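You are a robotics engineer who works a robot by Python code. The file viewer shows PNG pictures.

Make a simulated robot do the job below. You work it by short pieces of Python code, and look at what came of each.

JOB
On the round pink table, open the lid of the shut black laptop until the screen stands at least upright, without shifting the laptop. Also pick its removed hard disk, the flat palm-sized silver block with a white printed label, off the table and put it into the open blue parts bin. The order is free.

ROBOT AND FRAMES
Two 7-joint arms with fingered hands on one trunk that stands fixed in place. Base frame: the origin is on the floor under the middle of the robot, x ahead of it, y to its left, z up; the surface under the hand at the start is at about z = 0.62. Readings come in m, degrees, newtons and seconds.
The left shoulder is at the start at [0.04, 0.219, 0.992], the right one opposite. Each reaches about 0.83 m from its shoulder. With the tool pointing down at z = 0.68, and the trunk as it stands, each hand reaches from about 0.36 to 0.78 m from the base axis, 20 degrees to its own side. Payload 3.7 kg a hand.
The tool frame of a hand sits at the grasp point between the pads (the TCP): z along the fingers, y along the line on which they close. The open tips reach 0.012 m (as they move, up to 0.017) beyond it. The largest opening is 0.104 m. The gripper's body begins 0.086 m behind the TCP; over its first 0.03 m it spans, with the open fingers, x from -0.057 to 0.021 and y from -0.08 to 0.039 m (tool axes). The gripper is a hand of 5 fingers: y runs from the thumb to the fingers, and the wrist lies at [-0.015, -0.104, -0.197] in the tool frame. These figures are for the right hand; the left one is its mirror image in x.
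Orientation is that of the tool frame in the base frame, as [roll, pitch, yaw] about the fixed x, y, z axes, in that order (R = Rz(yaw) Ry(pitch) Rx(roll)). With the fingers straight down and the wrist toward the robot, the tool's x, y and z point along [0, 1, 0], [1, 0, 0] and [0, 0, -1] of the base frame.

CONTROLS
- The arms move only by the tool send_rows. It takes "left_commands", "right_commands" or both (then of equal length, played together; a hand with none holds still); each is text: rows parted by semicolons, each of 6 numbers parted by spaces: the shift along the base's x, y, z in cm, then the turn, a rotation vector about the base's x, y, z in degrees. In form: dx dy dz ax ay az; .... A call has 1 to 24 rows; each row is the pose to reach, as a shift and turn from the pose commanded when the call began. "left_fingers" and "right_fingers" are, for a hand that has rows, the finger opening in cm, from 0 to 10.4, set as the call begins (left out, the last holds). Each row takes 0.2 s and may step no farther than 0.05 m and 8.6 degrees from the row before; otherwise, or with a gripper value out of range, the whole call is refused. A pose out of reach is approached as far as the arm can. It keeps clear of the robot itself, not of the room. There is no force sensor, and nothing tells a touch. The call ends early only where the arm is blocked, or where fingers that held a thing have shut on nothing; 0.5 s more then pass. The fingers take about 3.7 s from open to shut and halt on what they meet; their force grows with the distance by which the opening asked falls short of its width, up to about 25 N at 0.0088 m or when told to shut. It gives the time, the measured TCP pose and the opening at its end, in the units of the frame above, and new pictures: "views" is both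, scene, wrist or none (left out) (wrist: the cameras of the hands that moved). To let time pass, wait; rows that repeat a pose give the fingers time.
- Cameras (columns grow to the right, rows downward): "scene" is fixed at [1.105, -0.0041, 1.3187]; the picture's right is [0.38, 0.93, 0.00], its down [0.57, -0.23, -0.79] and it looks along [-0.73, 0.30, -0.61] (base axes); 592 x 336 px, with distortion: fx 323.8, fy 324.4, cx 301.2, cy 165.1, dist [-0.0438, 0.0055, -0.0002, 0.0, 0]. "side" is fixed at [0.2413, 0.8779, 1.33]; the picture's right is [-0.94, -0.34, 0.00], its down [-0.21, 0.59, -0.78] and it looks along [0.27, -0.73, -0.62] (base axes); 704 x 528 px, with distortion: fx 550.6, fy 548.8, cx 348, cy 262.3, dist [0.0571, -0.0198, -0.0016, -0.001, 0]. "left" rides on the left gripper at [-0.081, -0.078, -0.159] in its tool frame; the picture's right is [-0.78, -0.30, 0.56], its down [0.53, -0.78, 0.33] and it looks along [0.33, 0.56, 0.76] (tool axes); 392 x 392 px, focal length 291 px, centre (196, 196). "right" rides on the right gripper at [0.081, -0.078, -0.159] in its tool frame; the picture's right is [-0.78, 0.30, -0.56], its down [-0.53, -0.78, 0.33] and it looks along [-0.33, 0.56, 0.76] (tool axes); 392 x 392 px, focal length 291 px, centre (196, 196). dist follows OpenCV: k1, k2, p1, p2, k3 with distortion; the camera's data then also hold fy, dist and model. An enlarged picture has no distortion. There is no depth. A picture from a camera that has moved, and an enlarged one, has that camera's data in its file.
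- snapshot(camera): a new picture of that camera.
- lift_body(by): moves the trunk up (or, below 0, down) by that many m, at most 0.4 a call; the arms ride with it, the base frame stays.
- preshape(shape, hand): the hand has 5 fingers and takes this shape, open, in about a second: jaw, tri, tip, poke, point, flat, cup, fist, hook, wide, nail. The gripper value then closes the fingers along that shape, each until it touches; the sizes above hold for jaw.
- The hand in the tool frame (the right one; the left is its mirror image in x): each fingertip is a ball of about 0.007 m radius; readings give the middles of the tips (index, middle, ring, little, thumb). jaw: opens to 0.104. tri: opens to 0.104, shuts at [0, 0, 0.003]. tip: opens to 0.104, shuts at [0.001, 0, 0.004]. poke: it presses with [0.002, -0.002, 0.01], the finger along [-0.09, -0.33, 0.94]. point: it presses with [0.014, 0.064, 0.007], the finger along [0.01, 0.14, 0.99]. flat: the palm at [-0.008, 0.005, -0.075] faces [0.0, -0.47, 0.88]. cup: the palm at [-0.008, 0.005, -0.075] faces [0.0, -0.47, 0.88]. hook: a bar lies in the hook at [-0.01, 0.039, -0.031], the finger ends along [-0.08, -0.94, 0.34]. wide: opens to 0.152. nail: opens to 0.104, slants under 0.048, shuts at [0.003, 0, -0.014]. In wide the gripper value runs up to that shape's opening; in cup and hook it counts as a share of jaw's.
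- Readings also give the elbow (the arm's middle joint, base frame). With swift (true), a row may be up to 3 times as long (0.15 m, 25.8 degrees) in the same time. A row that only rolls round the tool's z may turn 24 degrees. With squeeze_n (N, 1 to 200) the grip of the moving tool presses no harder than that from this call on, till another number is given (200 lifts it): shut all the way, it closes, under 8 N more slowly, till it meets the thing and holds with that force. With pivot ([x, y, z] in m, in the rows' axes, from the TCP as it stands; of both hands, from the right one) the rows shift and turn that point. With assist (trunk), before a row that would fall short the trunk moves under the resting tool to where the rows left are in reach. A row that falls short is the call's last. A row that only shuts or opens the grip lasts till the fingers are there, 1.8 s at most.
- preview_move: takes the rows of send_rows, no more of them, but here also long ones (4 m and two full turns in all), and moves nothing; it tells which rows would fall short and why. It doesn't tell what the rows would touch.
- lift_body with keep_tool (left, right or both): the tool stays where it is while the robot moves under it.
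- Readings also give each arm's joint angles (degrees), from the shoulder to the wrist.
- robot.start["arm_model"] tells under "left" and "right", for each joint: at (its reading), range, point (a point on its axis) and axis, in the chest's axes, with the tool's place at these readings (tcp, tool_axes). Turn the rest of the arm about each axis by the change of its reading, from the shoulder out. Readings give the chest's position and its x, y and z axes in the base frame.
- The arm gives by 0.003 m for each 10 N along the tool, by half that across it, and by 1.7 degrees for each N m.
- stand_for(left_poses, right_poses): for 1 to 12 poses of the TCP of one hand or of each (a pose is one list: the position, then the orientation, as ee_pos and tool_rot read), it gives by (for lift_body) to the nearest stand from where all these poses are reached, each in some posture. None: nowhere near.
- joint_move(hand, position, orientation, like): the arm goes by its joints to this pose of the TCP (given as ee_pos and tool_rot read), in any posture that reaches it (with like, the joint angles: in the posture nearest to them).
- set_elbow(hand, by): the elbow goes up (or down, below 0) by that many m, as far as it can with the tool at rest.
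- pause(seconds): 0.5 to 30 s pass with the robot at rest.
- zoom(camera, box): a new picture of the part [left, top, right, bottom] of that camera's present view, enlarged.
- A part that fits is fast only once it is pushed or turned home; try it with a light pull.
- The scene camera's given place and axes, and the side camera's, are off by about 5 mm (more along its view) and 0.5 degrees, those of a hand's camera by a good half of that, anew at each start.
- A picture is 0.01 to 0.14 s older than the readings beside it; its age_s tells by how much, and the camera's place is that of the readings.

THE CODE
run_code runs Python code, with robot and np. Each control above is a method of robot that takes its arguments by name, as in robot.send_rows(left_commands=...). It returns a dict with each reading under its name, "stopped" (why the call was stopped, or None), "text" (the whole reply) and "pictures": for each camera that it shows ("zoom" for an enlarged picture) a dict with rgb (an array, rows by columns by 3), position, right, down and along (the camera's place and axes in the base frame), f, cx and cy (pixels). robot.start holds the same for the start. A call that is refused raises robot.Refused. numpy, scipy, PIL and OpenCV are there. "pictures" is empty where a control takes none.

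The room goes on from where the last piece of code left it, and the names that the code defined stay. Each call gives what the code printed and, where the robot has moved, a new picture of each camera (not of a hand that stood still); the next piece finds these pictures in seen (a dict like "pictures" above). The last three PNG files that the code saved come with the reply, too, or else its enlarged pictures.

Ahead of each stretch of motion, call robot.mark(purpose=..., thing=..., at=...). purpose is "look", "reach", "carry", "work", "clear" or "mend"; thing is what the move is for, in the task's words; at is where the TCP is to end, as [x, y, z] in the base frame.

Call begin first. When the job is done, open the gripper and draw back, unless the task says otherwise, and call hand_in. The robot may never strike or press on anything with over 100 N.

Request:
begin()

```text
The code runs in /workdir/runs/start0.
clock: 0.0
left_ee_pos: [0.3686, 0.4603, 1.0449]
left_tool_rot: [179.9, -0.2, 90.0]
left_opening: 0.1034
left_shape: jaw
left_fingertips: [[-0.0056, 0.0582, 0.0032], [0.0107, 0.0593, 0.0044], [0.0285, 0.0597, 0.0], [0.0427, 0.0573, -0.019], [0.0004, -0.0582, 0.0019]]
left_joint angles: [6.7, 98.7, 36.1, 100.3, 98.3, -94.1, 15.3]
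left_elbow: [0.0494, 0.5292, 1.0539]
right_ee_pos: [0.4207, 0.0619, 0.9908]
right_tool_rot: [-179.9, 0.1, 90.0]
right_opening: 0.1037
right_shape: jaw
right_fingertips: [[0.0065, 0.0575, 0.0034], [-0.0113, 0.0584, 0.0036], [-0.0285, 0.0597, -0.0004], [-0.0428, 0.0578, -0.019], [0.0003, -0.0589, 0.0028]]
right_joint angles: [114.2, 7.5, -77.7, 98.1, -101.3, 101.9, -91.9]
right_elbow: [0.3275, -0.2419, 1.128]
trunk travel left (down, up): [-0.229, 0.243]
chest position: [0.0013, 0.0018, 0.9907]
chest axes: [[1.0, 0.0002, -0.0006], [-0.0002, 1.0, -0.0023], [0.0006, 0.0023, 1.0]]
at 0 s; pictures: scene, right, left, side
```

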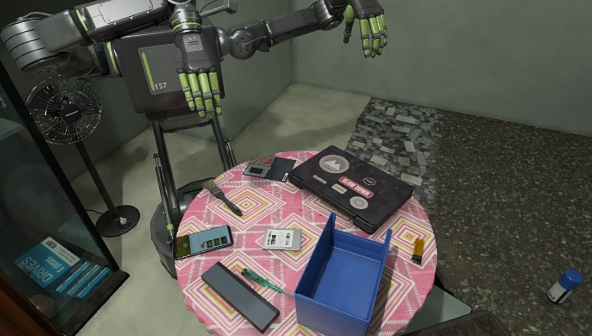

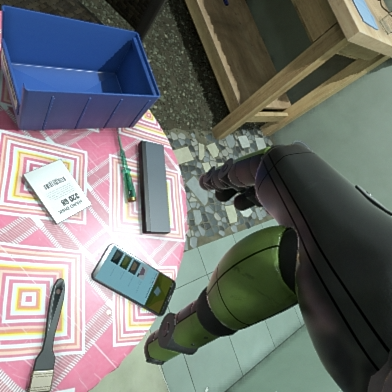

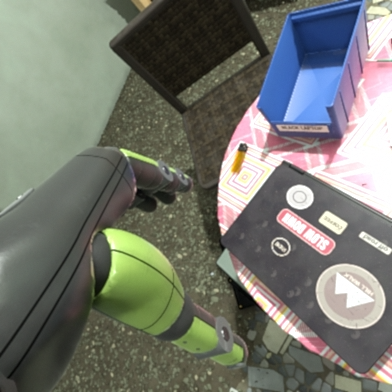

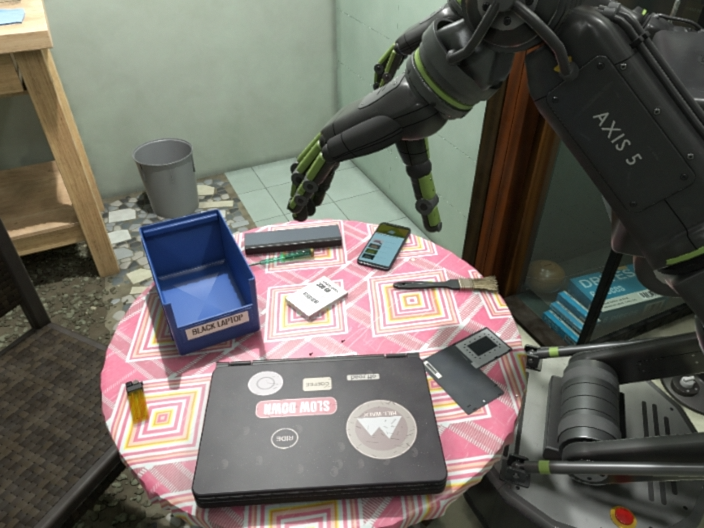

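```python
from PIL import Image
import cv2, json
S=robot.start
print([k for k in S.keys()])
print(S['arm_model'])
for k,v in S['pictures'].items():
    print(k,{a:(b if a!='rgb' else b.shape) for a,b in v.items()})
z1=robot.zoom(camera='side',box=[170,320,480,528])
z2=robot.zoom(camera='scene',box=[275,135,430,245])
z3=robot.zoom(camera='scene',box=[245,205,395,336])
for z in (z1,z2,z3):
    print({a:(b if a!='rgb' else b.shape) for a,b in z['pictures']['zoom'].items()})
```

```text
['stopped', 'text', 'clock', 'left_ee_pos', 'left_tool_rot', 'left_opening', 'left_shape', 'left_fingertips', 'left_joint angles', 'left_elbow', 'right_ee_pos', 'right_tool_rot', 'right_opening', 'right_shape', 'right_fingertips', 'right_joint angles', 'right_elbow', 'trunk travel left (down, up)', 'chest position', 'chest axes', 'pictures', 'arm_model']
{'left': {'at': [6.74, 98.65, 36.08, 100.29, 98.29, -94.07, 15.27], 'range': [[-66.0, 170.0], [-23.0, 147.0], [-147.0, 147.0], [2.0, 144.0], [-164.0, 164.0], [-115.0, 115.0], [-172.0, 172.0]], 'point': [[0.0395, 0.1483, 0.001], [0.0395, 0.2168, 0.0011], [0.0378, 0.3109, 0.0155], [0.0485, 0.5285, 0.0627], [0.1187, 0.5228, 0.1276], [0.2631, 0.47, 0.2541], [0.2963, 0.4701, 0.2102]], 'axis': [[0.0, -1.0, -0.0023], [0.993, -0.0003, 0.1179], [0.0177, -0.9883, -0.1517], [0.6791, 0.1233, -0.7236], [-0.7252, 0.2653, -0.6353], [-0.2105, -0.964, -0.1624], [-0.6024, -0.0029, 0.7982]], 'slides': [False, False, False, False, False, False, False], 'tcp': [0.3677, 0.4557, 0.0569], 'tool_axes': [[0.0002, 1.0, 0.0038], [1.0, -0.0002, 0.0007], [0.0007, 0.0038, -1.0]]}, 'right': {'at': [114.25, 7.51, -77.74, 98.1, -101.26, 101.94, -91.91], 'range': [[-66.0, 170.0], [-23.0, 147.0], [-147.0, 147.0], [2.0, 144.0], [-164.0, 164.0], [-115.0, 115.0], [-172.0, 172.0]],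 'point': [[0.0395, -0.1529, 0.0003], [0.0395, -0.2214, 0.0001], [0.1255, -0.234, 0.0389], [0.3267, -0.2438, 0.1343], [0.3355, -0.1522, 0.1607], [0.3159, 0.0424, 0.1982], [0.349, 0.0425, 0.1543]], 'axis': [[0.0, -1.0, -0.0023], [0.4112, 0.0021, -0.9116], [0.9037, -0.1317, 0.4073], [-0.4271, -0.2126, 0.8789], [-0.0985, 0.9771, 0.1885], [-0.7981, 0.0356, -0.6014], [0.6019, 0.0029, -0.7986]], 'slides': [False, False, False, False, False, False, False], 'tcp': [0.4203, 0.0581, 0.001], 'tool_axes': [[0.0, 1.0, 0.0037], [1.0, 0.0, 0.0001], [0.0001, 0.0037, -1.0]]}}
scene {'position': array([ 1.105 , -0.0041,  1.3187]), 'right': array([0.3766, 0.9264, 0.    ]), 'down': array([ 0.5651, -0.2297, -0.7924]), 'along': array([-0.7341,  0.2984, -0.61  ]), 'f': 323.8, 'cx': 301.2, 'cy': 165.1, 'fy': 324.4, 'dist': array([-0.0438,  0.0055, -0.0002,  0.    ,  0.    ]), 'model': 'radial', 'age_s': 0.095, 'rgb': (336, 592, 3)}
right {'position': array([0.342 , 0.1447, 1.1509]), 'right': array([ 0.2968, -0.7757,  0.5569]), 'down': array([-0.7771, -0.5351, -0.3311]), 'along': array([ 0.555 , -0.3345, -0.7617]), 'f': 291.2, 'cx': 196.0, 'cy': 196.0, 'age_s': 0.029, 'rgb': (392, 392, 3)}
left {'position': array([0.2906, 0.3801, 1.2036]), 'right': array([-0.2947, -0.7763, -0.5573]), 'down': array([-0.7777,  0.5337, -0.3321]), 'along': array([ 0.5552,  0.3355, -0.761 ]), 'f': 291.2, 'cx': 196.0, 'cy': 196.0, 'age_s': 0.029, 'rgb': (392, 392, 3)}
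side {'position': array([0.2413, 0.8779, 1.33  ]), 'right': array([-0.9404, -0.3401,  0.    ]), 'down': array([-0.2125,  0.5876, -0.7807]), 'along': array([ 0.2656, -0.7342, -0.6249]), 'f': 550.6, 'cx': 348.0, 'cy': 262.3, 'fy': 548.8, 'dist': array([ 0.0571, -0.0198, -0.0016, -0.001 ,  0.    ]), 'model': 'radial', 'age_s': 0.053, 'rgb': (528, 704, 3)}
{'position': array([0.2413, 0.8779, 1.33  ]), 'right': array([-0.9404, -0.3401,  0.    ]), 'down': array([-0.2125,  0.5876, -0.7807]), 'along': array([ 0.2656, -0.7342, -0.6249]), 'f': 1256.6, 'cx': 403.4, 'cy': -81.1, 'age_s': 0.053, 'rgb': (525, 704, 3)}
{'position': array([ 1.105 , -0.0041,  1.3187]), 'right': array([0.3766, 0.9264, 0.    ]), 'down': array([ 0.5651, -0.2297, -0.7924]), 'along': array([-0.7341,  0.2984, -0.61  ]), 'f': 977.8, 'cx': 139.1, 'cy': 91.2, 'age_s': 0.095, 'rgb': (335, 592, 3)}
{'position': array([ 1.105 , -0.0041,  1.3187]), 'right': array([0.3766, 0.9264, 0.    ]), 'down': array([ 0.5651, -0.2297, -0.7924]), 'along': array([-0.7341,  0.2984, -0.61  ]), 'f': 812.0, 'cx': 248.0, 'cy': -100.2, 'age_s': 0.095, 'rgb': (335, 592, 3)}
at 0 s; pictures: 002_zoom.png, 003_zoom.png, 004_zoom.png
```

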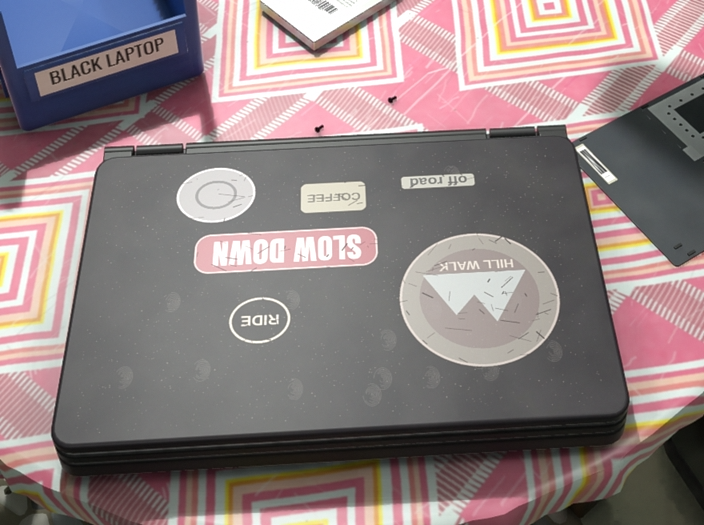

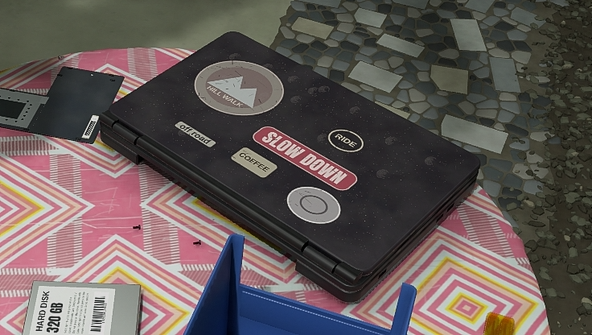

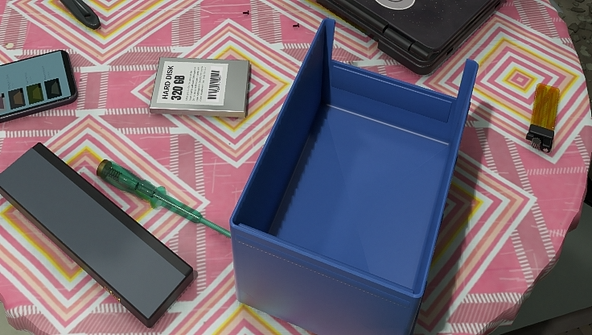

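```python
Z1,Z2,Z3=[z['pictures']['zoom'] for z in (z1,z2,z3)]
def zoom(cam,box):
    return robot.zoom(camera=cam,box=box)['pictures']['zoom']
Z4=zoom('side',[180,440,300,528])
Z5=zoom('side',[340,430,460,520])
Z6=zoom('side',[260,440,380,528])
```

```text
at 0 s; pictures: 005_zoom.png, 006_zoom.png, 007_zoom.png
```

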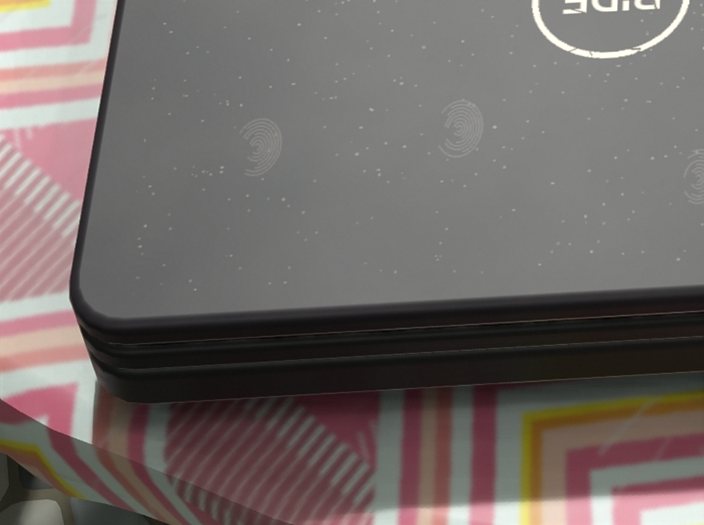

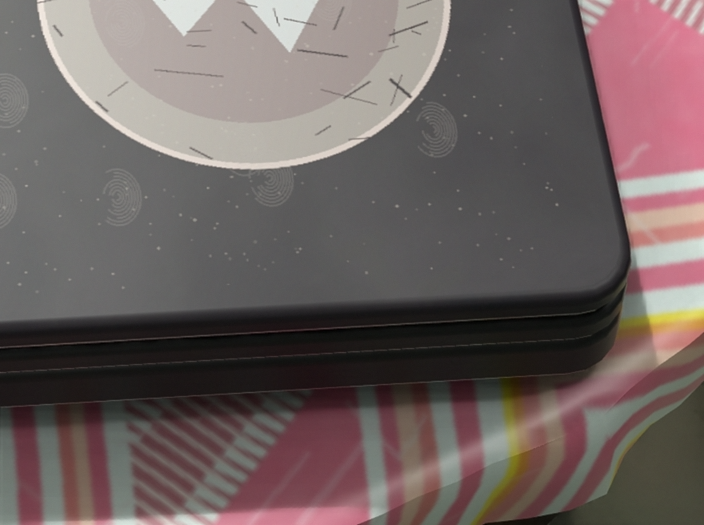

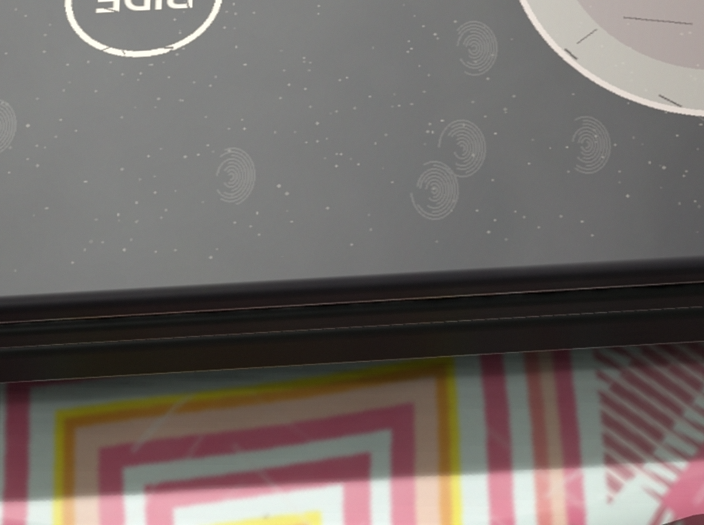

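```python
Z7=zoom('side',[258,255,378,345])
Z8=zoom('scene',[233,210,333,267])
Z9=zoom('scene',[335,180,435,237])
```

```text
at 0 s; pictures: 008_zoom.png, 009_zoom.png, 010_zoom.png
```

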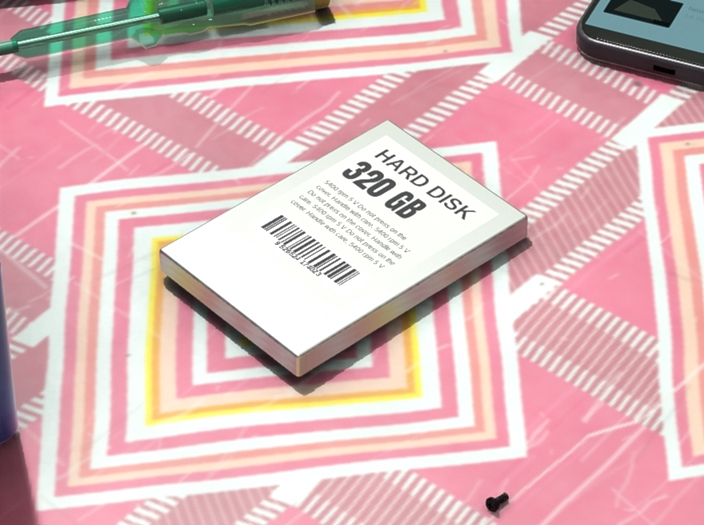

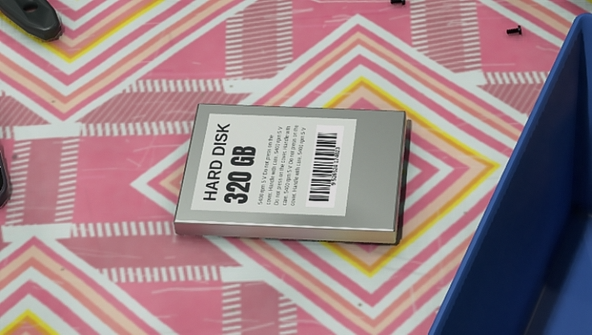

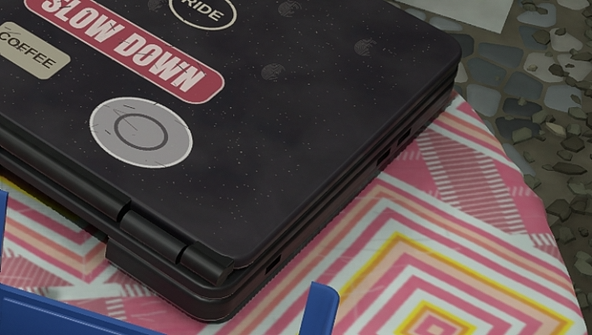

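```python
np.set_printoptions(precision=4,suppress=True,linewidth=160)
def ray(P,u,v):
    fy=P.get('fy',P['f'])
    if 'dist' in P:
        K=np.array([[P['f'],0,P['cx']],[0,fy,P['cy']],[0,0,1.]])
        x,y=cv2.undistortPoints(np.array([[[u,v]]],float),K,np.array(P['dist'],float))[0,0]
    else:
        x,y=(u-P['cx'])/P['f'],(v-P['cy'])/fy
    d=np.array(P['along'])+x*np.array(P['right'])+y*np.array(P['down'])
    return np.array(P['position']),d/np.linalg.norm(d)
def tri(*obs):
    A=np.zeros((3,3));b=np.zeros(3);rs=[ray(*o) for o in obs]
    for p,d in rs:
        M=np.eye(3)-np.outer(d,d);A+=M;b+=M@p
    X=np.linalg.solve(A,b)
    return X,[round(float(np.linalg.norm(np.cross(X-p,d))),4) for p,d in rs]
def onz(P,u,v,z):
    p,d=ray(P,u,v);return p+d*(z-p[2])/d[2]
def proj(P,X):
    X=np.atleast_2d(X)-P['position']
    c=np.stack([X@P['right'],X@P['down'],X@P['along']],1)
    fy=P.get('fy',P['f'])
    if 'dist' in P:
        K=np.array([[P['f'],0,P['cx']],[0,fy,P['cy']],[0,0,1.]])
        return cv2.projectPoints(c,np.zeros(3),np.zeros(3),K,np.array(P['dist'],float))[0][:,0]
    return np.stack([P['f']*c[:,0]/c[:,2]+P['cx'],fy*c[:,1]/c[:,2]+P['cy']],1)
print('disk')
D=[]
for a,b in [((388,121),(174,221)),((527,215),(197,104)),((299,357),(405,111)),((160,250),(395,231))]:
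    X,e=tri((Z7,*a),(Z8,*b));print(X,e);D.append(X)
D=np.array(D)
print([np.linalg.norm(D[i]-D[(i+1)%4]) for i in range(4)])
print('screw',tri((Z7,493,503),(Z8,519,30)))
print('stickers')
for a,b in [((216,194),(314,204)),((260,320),(346,141)),((334,197),(254,163)),((437,181),(195,134)),((460,314),(223,80)),((504,316),(243,76))]:
    print(tri((Z1,*a),(Z2,*b)))
Z10=zoom('left',[210,150,392,392])
Z11=zoom('right',[0,140,120,260])
Z12=zoom('right',[0,0,180,150])
```

```text
disk
[0.5679 0.1058 0.6278] [0.003, 0.003]
[0.5066 0.1357 0.6287] [0.0032, 0.0032]
[0.5498 0.2255 0.6313] [0.0029, 0.0029]
[0.6119 0.195  0.6306] [0.0025, 0.0025]
[np.float64(0.06820227415370822), np.float64(0.09966304232891855), np.float64(0.06918803180992752), np.float64(0.09953201390608701)]
screw (array([0.4903, 0.2855, 0.6268]), [0.0262, 0.0262])
stickers
(array([0.5422, 0.4085, 0.6599]), [0.0027, 0.0027])
(array([0.4735, 0.4865, 0.6599]), [0.0027, 0.0027])
(array([0.4673, 0.3829, 0.6588]), [0.0028, 0.0028])
(array([0.406 , 0.3464, 0.6599]), [0.0037, 0.0037])
(array([0.3495, 0.4236, 0.6591]), [0.0211, 0.0211])
(array([0.3348, 0.436 , 0.6626]), [0.0013, 0.0013])
at 0 s; pictures: 011_zoom.png, 012_zoom.png, 013_zoom.png
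```

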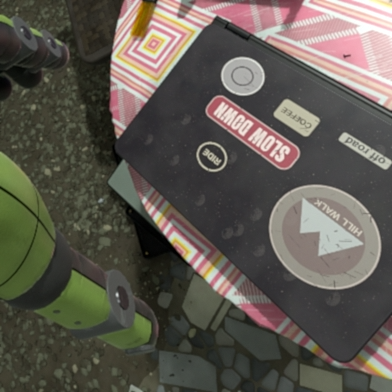

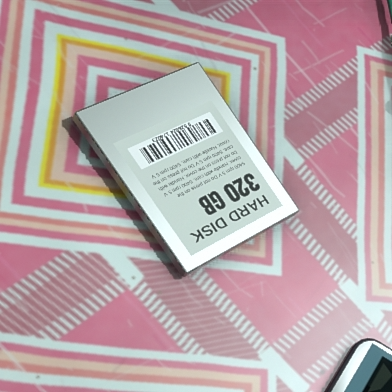

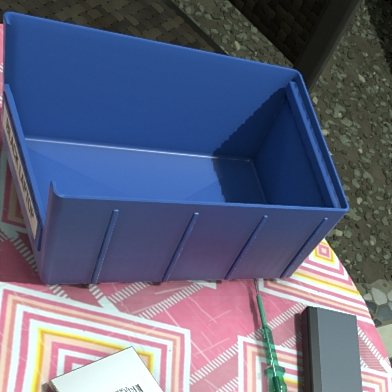

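```python
def bright(P,name,g=0.45,crop=None,s=1):
    a=P['rgb'].astype(float)/255
    if crop: a=a[crop[1]:crop[3],crop[0]:crop[2]]
    a=(np.clip(a*2.2,0,1)**g*255).astype(np.uint8)
    if s!=1:a=cv2.resize(a,None,fx=s,fy=s,interpolation=cv2.INTER_CUBIC)
    Image.fromarray(a).save(name)
bright(Z4,'a.png',0.7,(40,240,280,420),4)
bright(Z5,'b.png',0.7,(430,220,670,400),4)
bright(Z9,'c.png',0.7,(330,10,510,190),5)
```

```text
at 0 s; pictures: a.png, b.png, c.png
```

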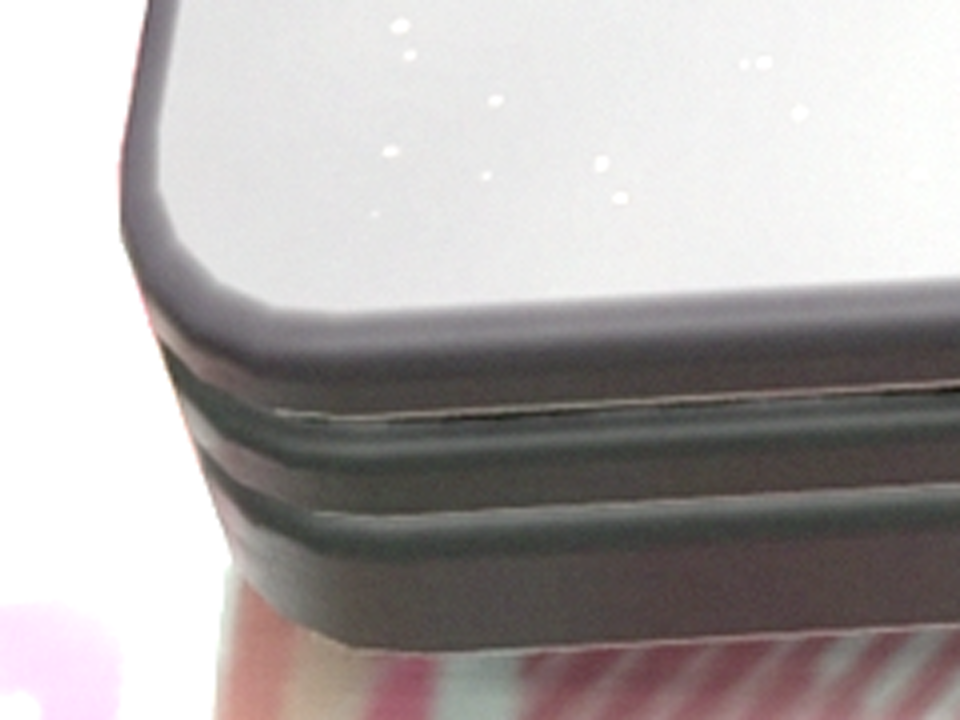

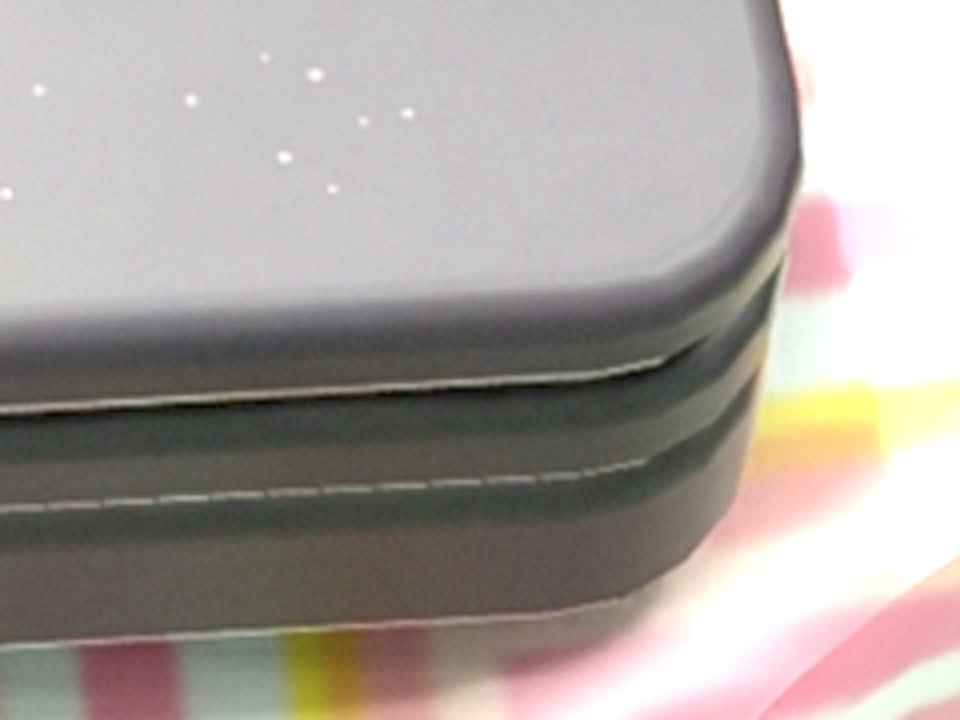

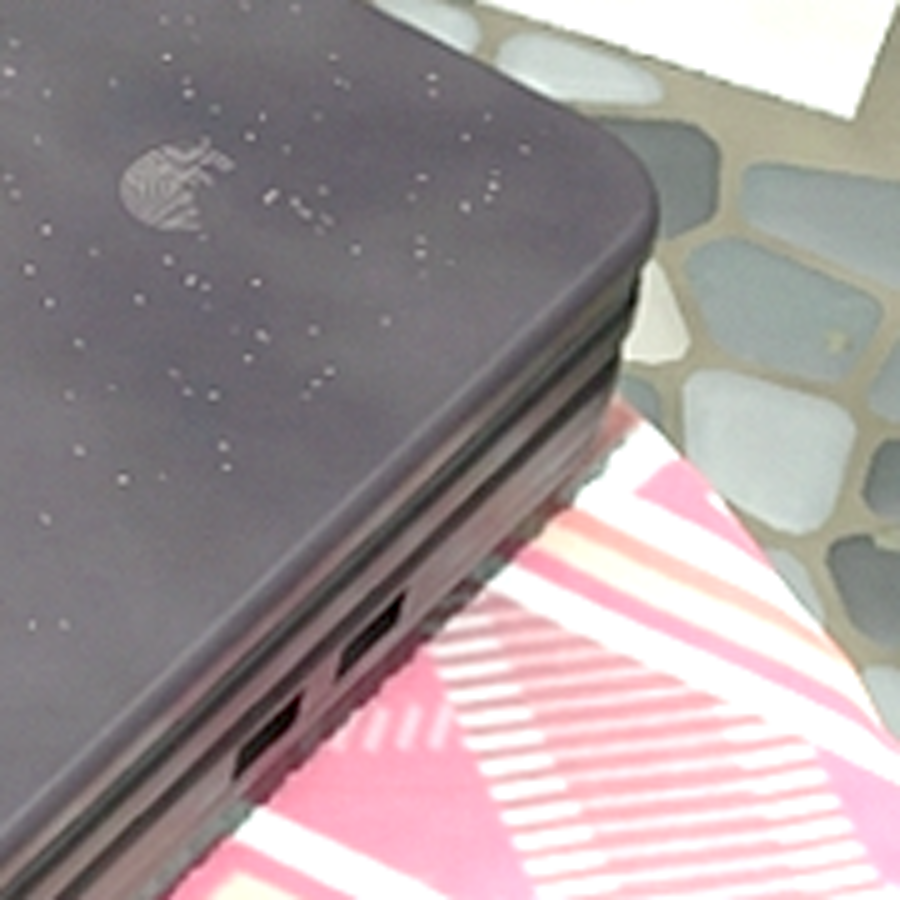

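```python
def tiles(cam,x0,y0,x1,y1,w,h):
    out=[]
    nx=int(np.ceil((x1-x0-w)/(w*0.9)))+1; ny=int(np.ceil((y1-y0-h)/(h*0.9)))+1
    for xx in np.linspace(x0,x1-w,nx):
        for yy in np.linspace(y0,y1-h,ny):
            out.append(zoom(cam,[int(xx),int(yy),int(xx)+w,int(yy)+h]))
    return out
T={}
T['side']=tiles('side',95,195,540,528,176,132)
T['scene']=tiles('scene',165,135,445,336,118,67)
T['left']=tiles('left',210,0,392,392,100,100)
T['right']=tiles('right',0,0,190,392,100,100)
def mosaic(ts,s=4):
    P0=ts[0]; 
    xs=[];ys=[]
    for P in ts:
        h,w=P['rgb'].shape[:2]
        xs+=[(0-P['cx'])/P['f'],(w-P['cx'])/P['f']];ys+=[(0-P['cy'])/P['f'],(h-P['cy'])/P['f']]
    f=np.mean([P['f'] for P in ts])
    cx=-min(xs)*f;cy=-min(ys)*f
    W=int((max(xs)-min(xs))*f);H=int((max(ys)-min(ys))*f)
    img=np.zeros((H,W,3),np.uint8)
    for P in ts:
        k=f/P['f']
        # continuous coords: pixel index i has centre i+0.5
        M=np.array([[k,0,cx-k*P['cx']+0.5*k-0.5],[0,k,cy-k*P['cy']+0.5*k-0.5]])
        w_=cv2.warpAffine(P['rgb'],M,(W,H),flags=cv2.INTER_LINEAR)
        m=cv2.warpAffine(np.ones(P['rgb'].shape[:2],np.float32),M,(W,H))>0.999
        img[m]=w_[m]
    return dict(rgb=img,f=f,cx=cx,cy=cy,**{k:np.array(P0[k]) for k in('position','right','down','along')})
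M0={k:mosaic(v) for k,v in T.items()}
for k,v in M0.items(): print(k,len(T[k]),v['rgb'].shape,v['f'],v['cx'],v['cy'],v['position'])
for k in('left','scene','side'):Image.fromarray(M0[k]['rgb']).save(f'm_{k}.png')
```

```text
side 9 (1321, 1770, 3) 2194.8777777777777 1004.3420242577604 268.61903301130906 [0.2413 0.8779 1.33  ]
scene 12 (1004, 1416, 3) 1588.8999999999999 688.734831894886 148.68115427717592 [ 1.105  -0.0041  1.3187]
left 10 (1536, 713, 3) 1141.6 -54.9 768.3 [0.2906 0.3801 1.2036]
right 10 (1536, 744, 3) 1141.6 768.3 768.3 [0.342  0.1447 1.1509]
at 0 s; pictures: m_left.png, m_scene.png, m_side.png
```

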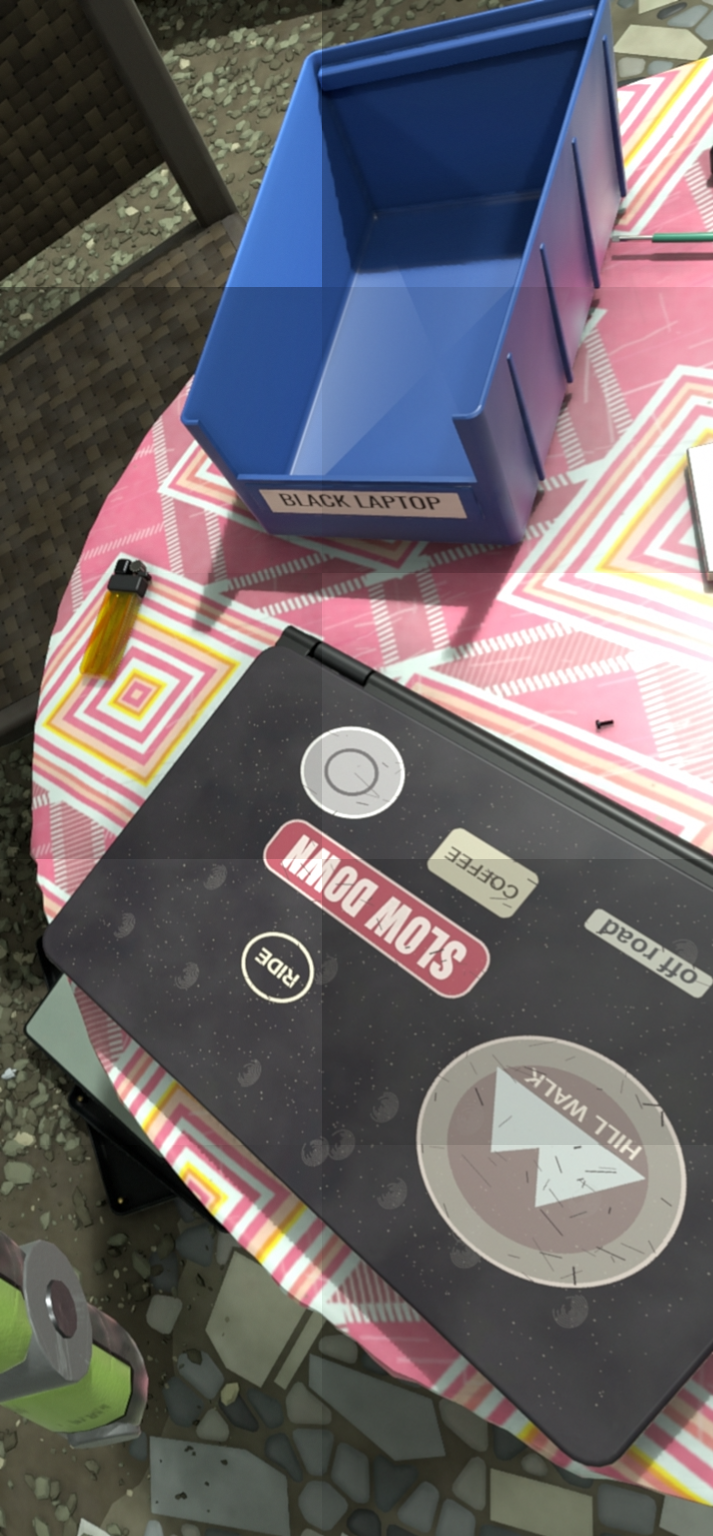

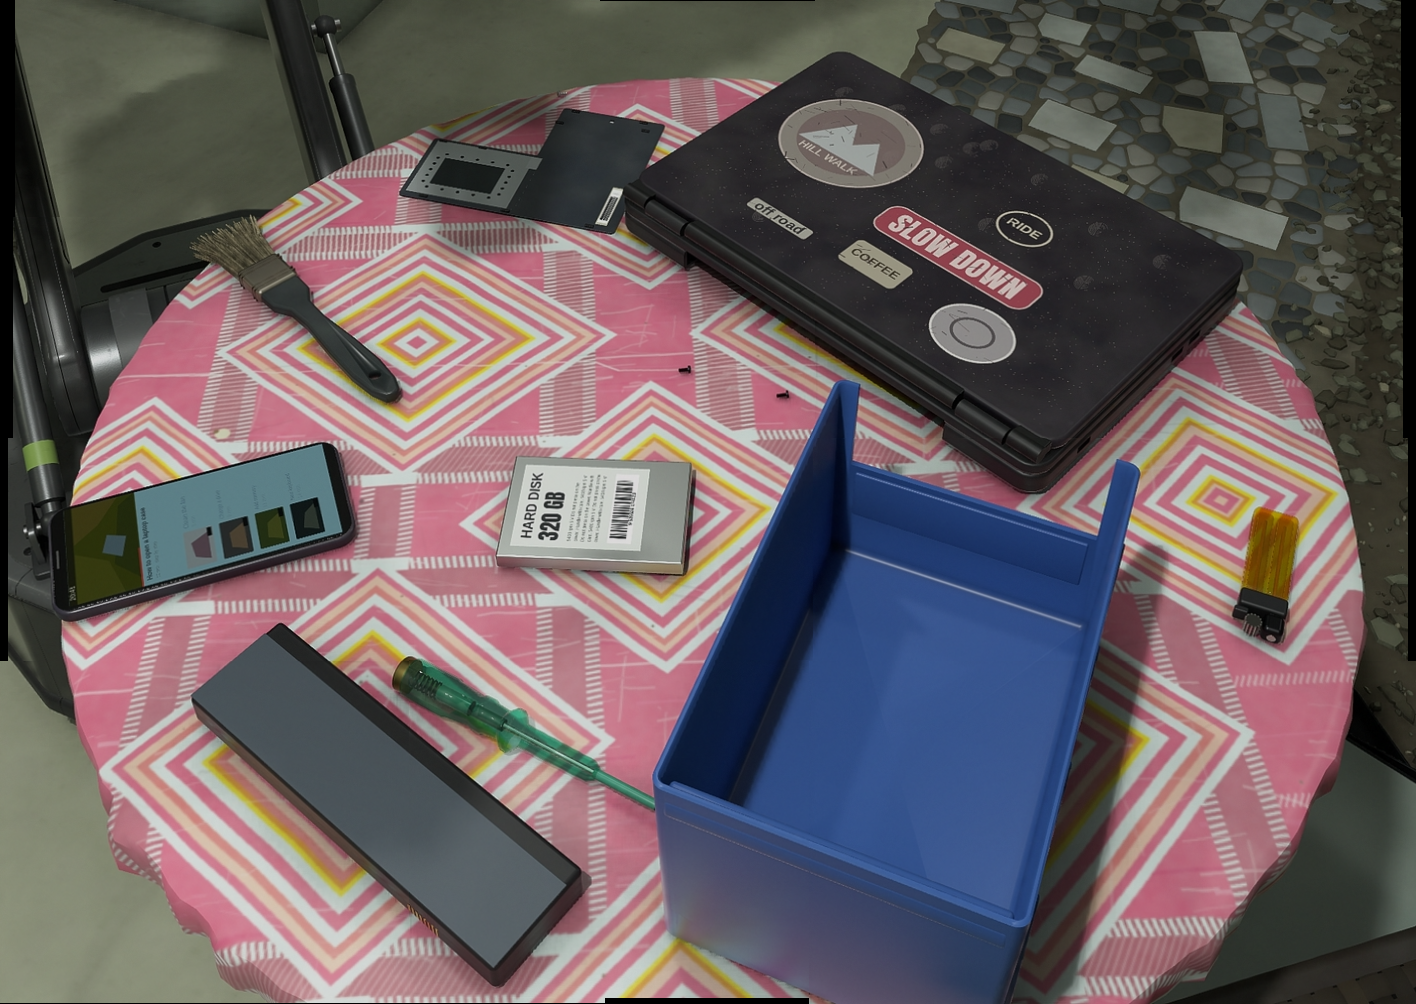

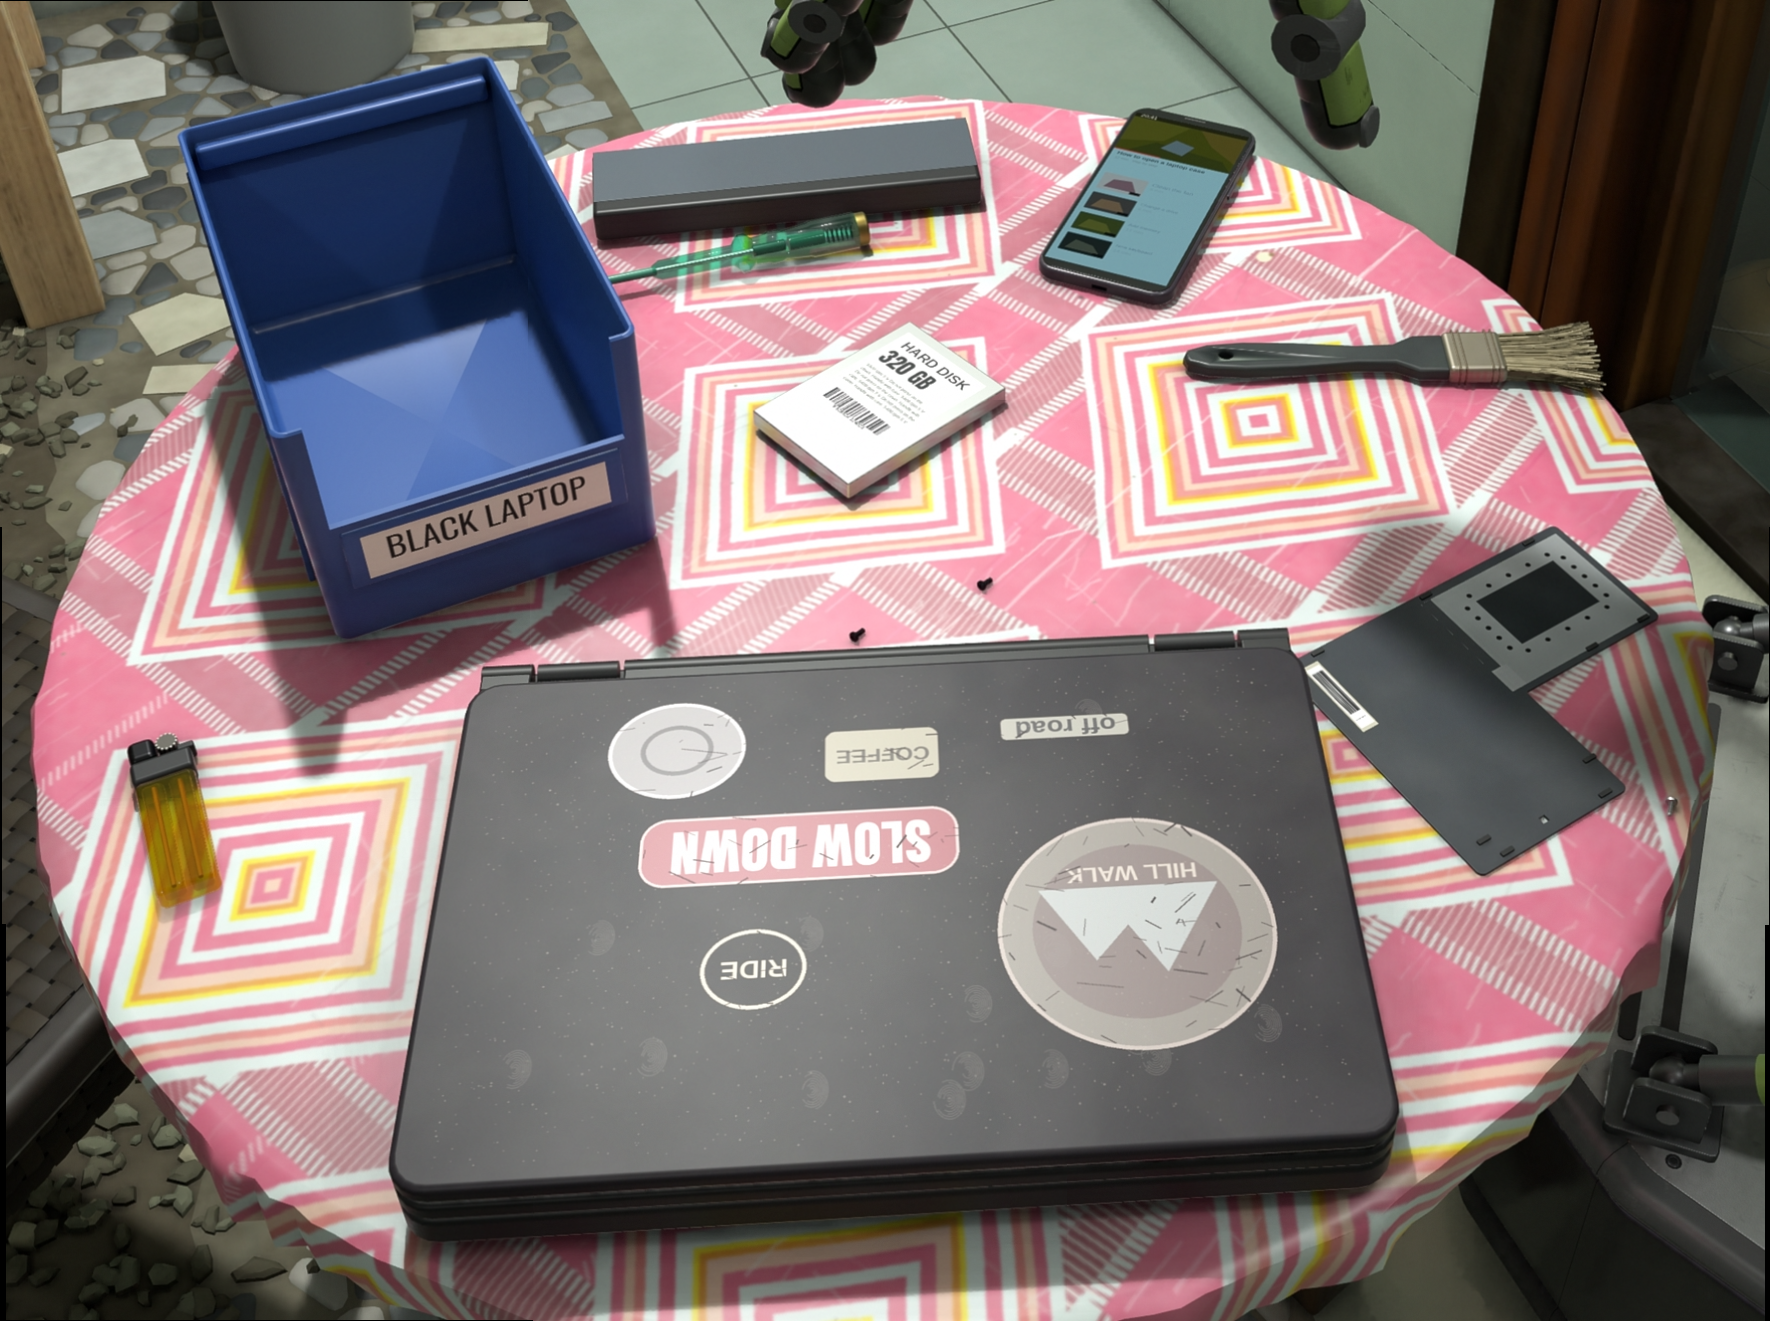

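```python
from scipy.spatial.transform import Rotation as Rot
from scipy.optimize import least_squares
X0,X1,Y0,Y1,RES=0.15,0.9,-0.12,0.68,0.0005
def ortho(P,z,x0=X0,x1=X1,y0=Y0,y1=Y1,res=RES):
    xs=np.arange(x0,x1,res);ys=np.arange(y1,y0,-res)
    gx,gy=np.meshgrid(xs,ys)
    pts=np.stack([gx.ravel(),gy.ravel(),np.full(gx.size,z)],1)
    uv=proj(P,pts).astype(np.float32)-0.5
    uv[((pts-P['position'])@P['along'])<0.01]=-100
    return cv2.remap(P['rgb'],uv[:,0].reshape(gx.shape),uv[:,1].reshape(gx.shape),cv2.INTER_LINEAR)
def o2w(u,v,z): return np.array([X0+u*RES,Y1-v*RES,z])
def match(Pa,Pb,z,pts=None,hw=24,sr=36,thr=0.85,mask=None):
    A=ortho(Pa,z)[:,:,1];B=ortho(Pb,z)[:,:,1]
    A=cv2.GaussianBlur(A,(0,0),1);B=cv2.GaussianBlur(B,(0,0),1)
    if pts is None:
        pts=cv2.goodFeaturesToTrack(A,260,0.02,28,blockSize=15,mask=mask)[:,0].astype(int)
    out={}
    for i,(u,v) in enumerate(pts):
        if min(u,v)<hw+sr or u+hw+sr>=A.shape[1] or v+hw+sr>=A.shape[0]:continue
        t=A[v-hw:v+hw+1,u-hw:u+hw+1];s=B[v-hw-sr:v+hw+sr+1,u-hw-sr:u+hw+sr+1]
        if s.std()<2 or t.std()<2: continue
        r=cv2.matchTemplate(s,t,cv2.TM_CCOEFF_NORMED);_,m,_,(a,b)=cv2.minMaxLoc(r)
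        if m<thr or a in(0,2*sr) or b in (0,2*sr):continue
        da=0.5*(r[b,a-1]-r[b,a+1])/(r[b,a-1]-2*r[b,a]+r[b,a+1]);db=0.5*(r[b-1,a]-r[b+1,a])/(r[b-1,a]-2*r[b,a]+r[b+1,a])
        out[i]=(proj(Pa,o2w(u,v,z))[0],proj(Pb,o2w(u+a+da-sr,v+b+db-sr,z))[0],np.array([a+da-sr,b+db-sr]))
    if out:
        med=np.median([o[2] for o in out.values()],0)
        out={i:o for i,o in out.items() if np.linalg.norm(o[2]-med)<10}
    return pts,out
def polymask(W):
    m=np.zeros(ortho(M0['side'],0.62).shape[:2],np.uint8)
    cv2.fillPoly(m,[np.array([[(p[0]-X0)/RES,(Y1-p[1])/RES] for p in W],np.int32)],255);return m
lidmask=polymask([onz(M0['side'],u,v,0.66) for u,v in[(520,720),(1260,690),(1340,1100),(440,1140)]])
O=ortho(M0['side'],0.62)
clothmask=cv2.erode(((O[:,:,0]>150)).astype(np.uint8)*255,np.ones((45,45),np.uint8))
clothmask[polymask([onz(M0['side'],u,v,0.62) for u,v in[(470,660),(1300,620),(1400,1200),(380,1250)]])>0]=0
clothmask[polymask([onz(M0['side'],u,v,0.62) for u,v in[(910,290),(1050,390),(850,540),(710,420)]])>0]=0
OBS={};PTS={}
for pl,z,mask in(('t',0.62,clothmask),('l',0.66,lidmask)):
    pts=None
    for c in('scene','left','right'):
        pts,o=match(M0['side'],M0[c],z,pts,mask=mask,thr=0.8)
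        print(pl,c,len(o),np.median([x[2] for x in o.values()],0)*RES if o else None)
        for i,x in o.items():
            OBS.setdefault((pl,i),{})['side']=x[0];OBS[(pl,i)][c]=x[1]
    PTS[pl]=pts
def corr(P,d):
    # d: shift (camera axes) and rotation (camera axes)
    Q=dict(P);A=np.stack([P['right'],P['down'],P['along']],1)
    U,_,Vt=np.linalg.svd(A);A=U@Vt
    Q['position']=np.array(P['position'])+A@d[:3]
    B=A@Rot.from_rotvec(d[3:6]).as_matrix()
    Q['right'],Q['down'],Q['along']=B.T
    return Q
def onzv(P,uv,z):
    d=P['along'][None]+((uv[:,0]-P['cx'])/P['f'])[:,None]*P['right']+((uv[:,1]-P['cy'])/P['f'])[:,None]*P['down']
    return P['position']+d*((z-P['position'][2])/d[:,2])[:,None]
CAMS=['side','scene','left','right']
SIG={'side':[.003,.003,.005]+[np.radians(.35)]*3,'scene':[.003,.003,.005]+[np.radians(.35)]*3,'left':[.0017,.0017,.003]+[np.radians(.2)]*3,'right':[.0017,.0017,.003]+[np.radians(.2)]*3}
PAIRS=[]
for pl in'tl':
    for c in CAMS[1:]:
        ks=[k for k in OBS if k[0]==pl and c in OBS[k]]
        if len(ks)>3:PAIRS.append((pl,'side',M0['side'],np.array([OBS[k]['side'] for k in ks]),c,M0[c],np.array([OBS[k][c] for k in ks])))
def resid(x,pr=False):
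    d={c:x[6*i:6*i+6] for i,c in enumerate(CAMS)};z={'t':x[24],'l':x[25]};r=[]
    for pl,ca,Pa,ua,cb,Pb,ub in PAIRS:
        e=(onzv(corr(Pa,d[ca]),ua,z[pl])-onzv(corr(Pb,d[cb]),ub,z[pl]))[:,:2]
        if pr:print(pl,ca,cb,len(e),np.median(np.abs(e),0))
        e=e.ravel()/0.0004
        r.append(np.sign(e)*np.sqrt(np.log1p(e**2)))
    for c in CAMS:r.append(d[c]/SIG[c])
    return np.concatenate(r)
x=np.r_[np.zeros(24),0.62,0.66]
s=least_squares(resid,x,x_scale=0.003);x=s.x;resid(x,True)
print(x[:24].reshape(4,6),x[24:],np.sqrt(np.diag(np.linalg.inv(s.jac.T@s.jac)))[24:])
DC={c:x[6*i:6*i+6] for i,c in enumerate(CAMS)}
```

```text
t scene 151 [-0.0042  0.0048]
t left 43 [ 0.002 -0.005]
t right 84 [0.0017 0.0034]
l scene 43 [-0.0049  0.0041]
l left 43 [ 0.0002 -0.0039]
l right 0 None
t side scene 151 [0.0001 0.0001]
t side left 43 [0.0001 0.0001]
t side right 84 [0.     0.0001]
l side scene 43 [0.0001 0.0001]
l side left 43 [0.0001 0.0001]
[[ 0.0027  0.0014 -0.0042  0.0011 -0.0031  0.0073]
 [ 0.0018 -0.0013  0.0006 -0.0083  0.0041  0.0042]
 [ 0.0012 -0.0014 -0.0008  0.0039  0.0056 -0.0011]
 [-0.0006 -0.0008  0.0005 -0.0018 -0.001  -0.0019]] [0.6163 0.6549] [0.0025 0.0024]
at 0 s; pictures: none, as the robot has not moved
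```

```python
def C(P,c): return corr(P,DC[c])
def Rm(rpy): return Rot.from_euler('xyz',rpy,degrees=True).as_matrix()
def tipsW(r,h='left'): return np.array(r[h+'_ee_pos'])+np.array(r[h+'_fingertips'])@Rm(r[h+'_tool_rot']).T
def overlay(P,c,pts,name,rad=0.007,g=0.6,s=1):
    Q=C(P,c);im=((P['rgb']/255.)**g*255).astype(np.uint8).copy()
    im=cv2.resize(im,None,fx=s,fy=s,interpolation=cv2.INTER_CUBIC)
    for X in pts:
        u,v=proj(Q,X)[0]*s-0.5;rr=s*rad*Q['f']/((X-Q['position'])@Q['along'])
        cv2.circle(im,(int(u*16),int(v*16)),int(abs(rr)*16),(255,0,0),1,cv2.LINE_AA,4)
    Image.fromarray(im).save(name)
Ha=zoom('side',[270,70,490,235]);overlay(Ha,'side',tipsW(S),'a.png',s=2)
Hb=zoom('scene',[150,62,250,119]);overlay(Hb,'scene',tipsW(S,'right'),'b.png',s=2)
Hc=zoom('scene',[315,5,415,62]);overlay(Hc,'scene',tipsW(S),'c.png',s=2)
```

```text
at 0 s; pictures: a.png, b.png, c.png
```

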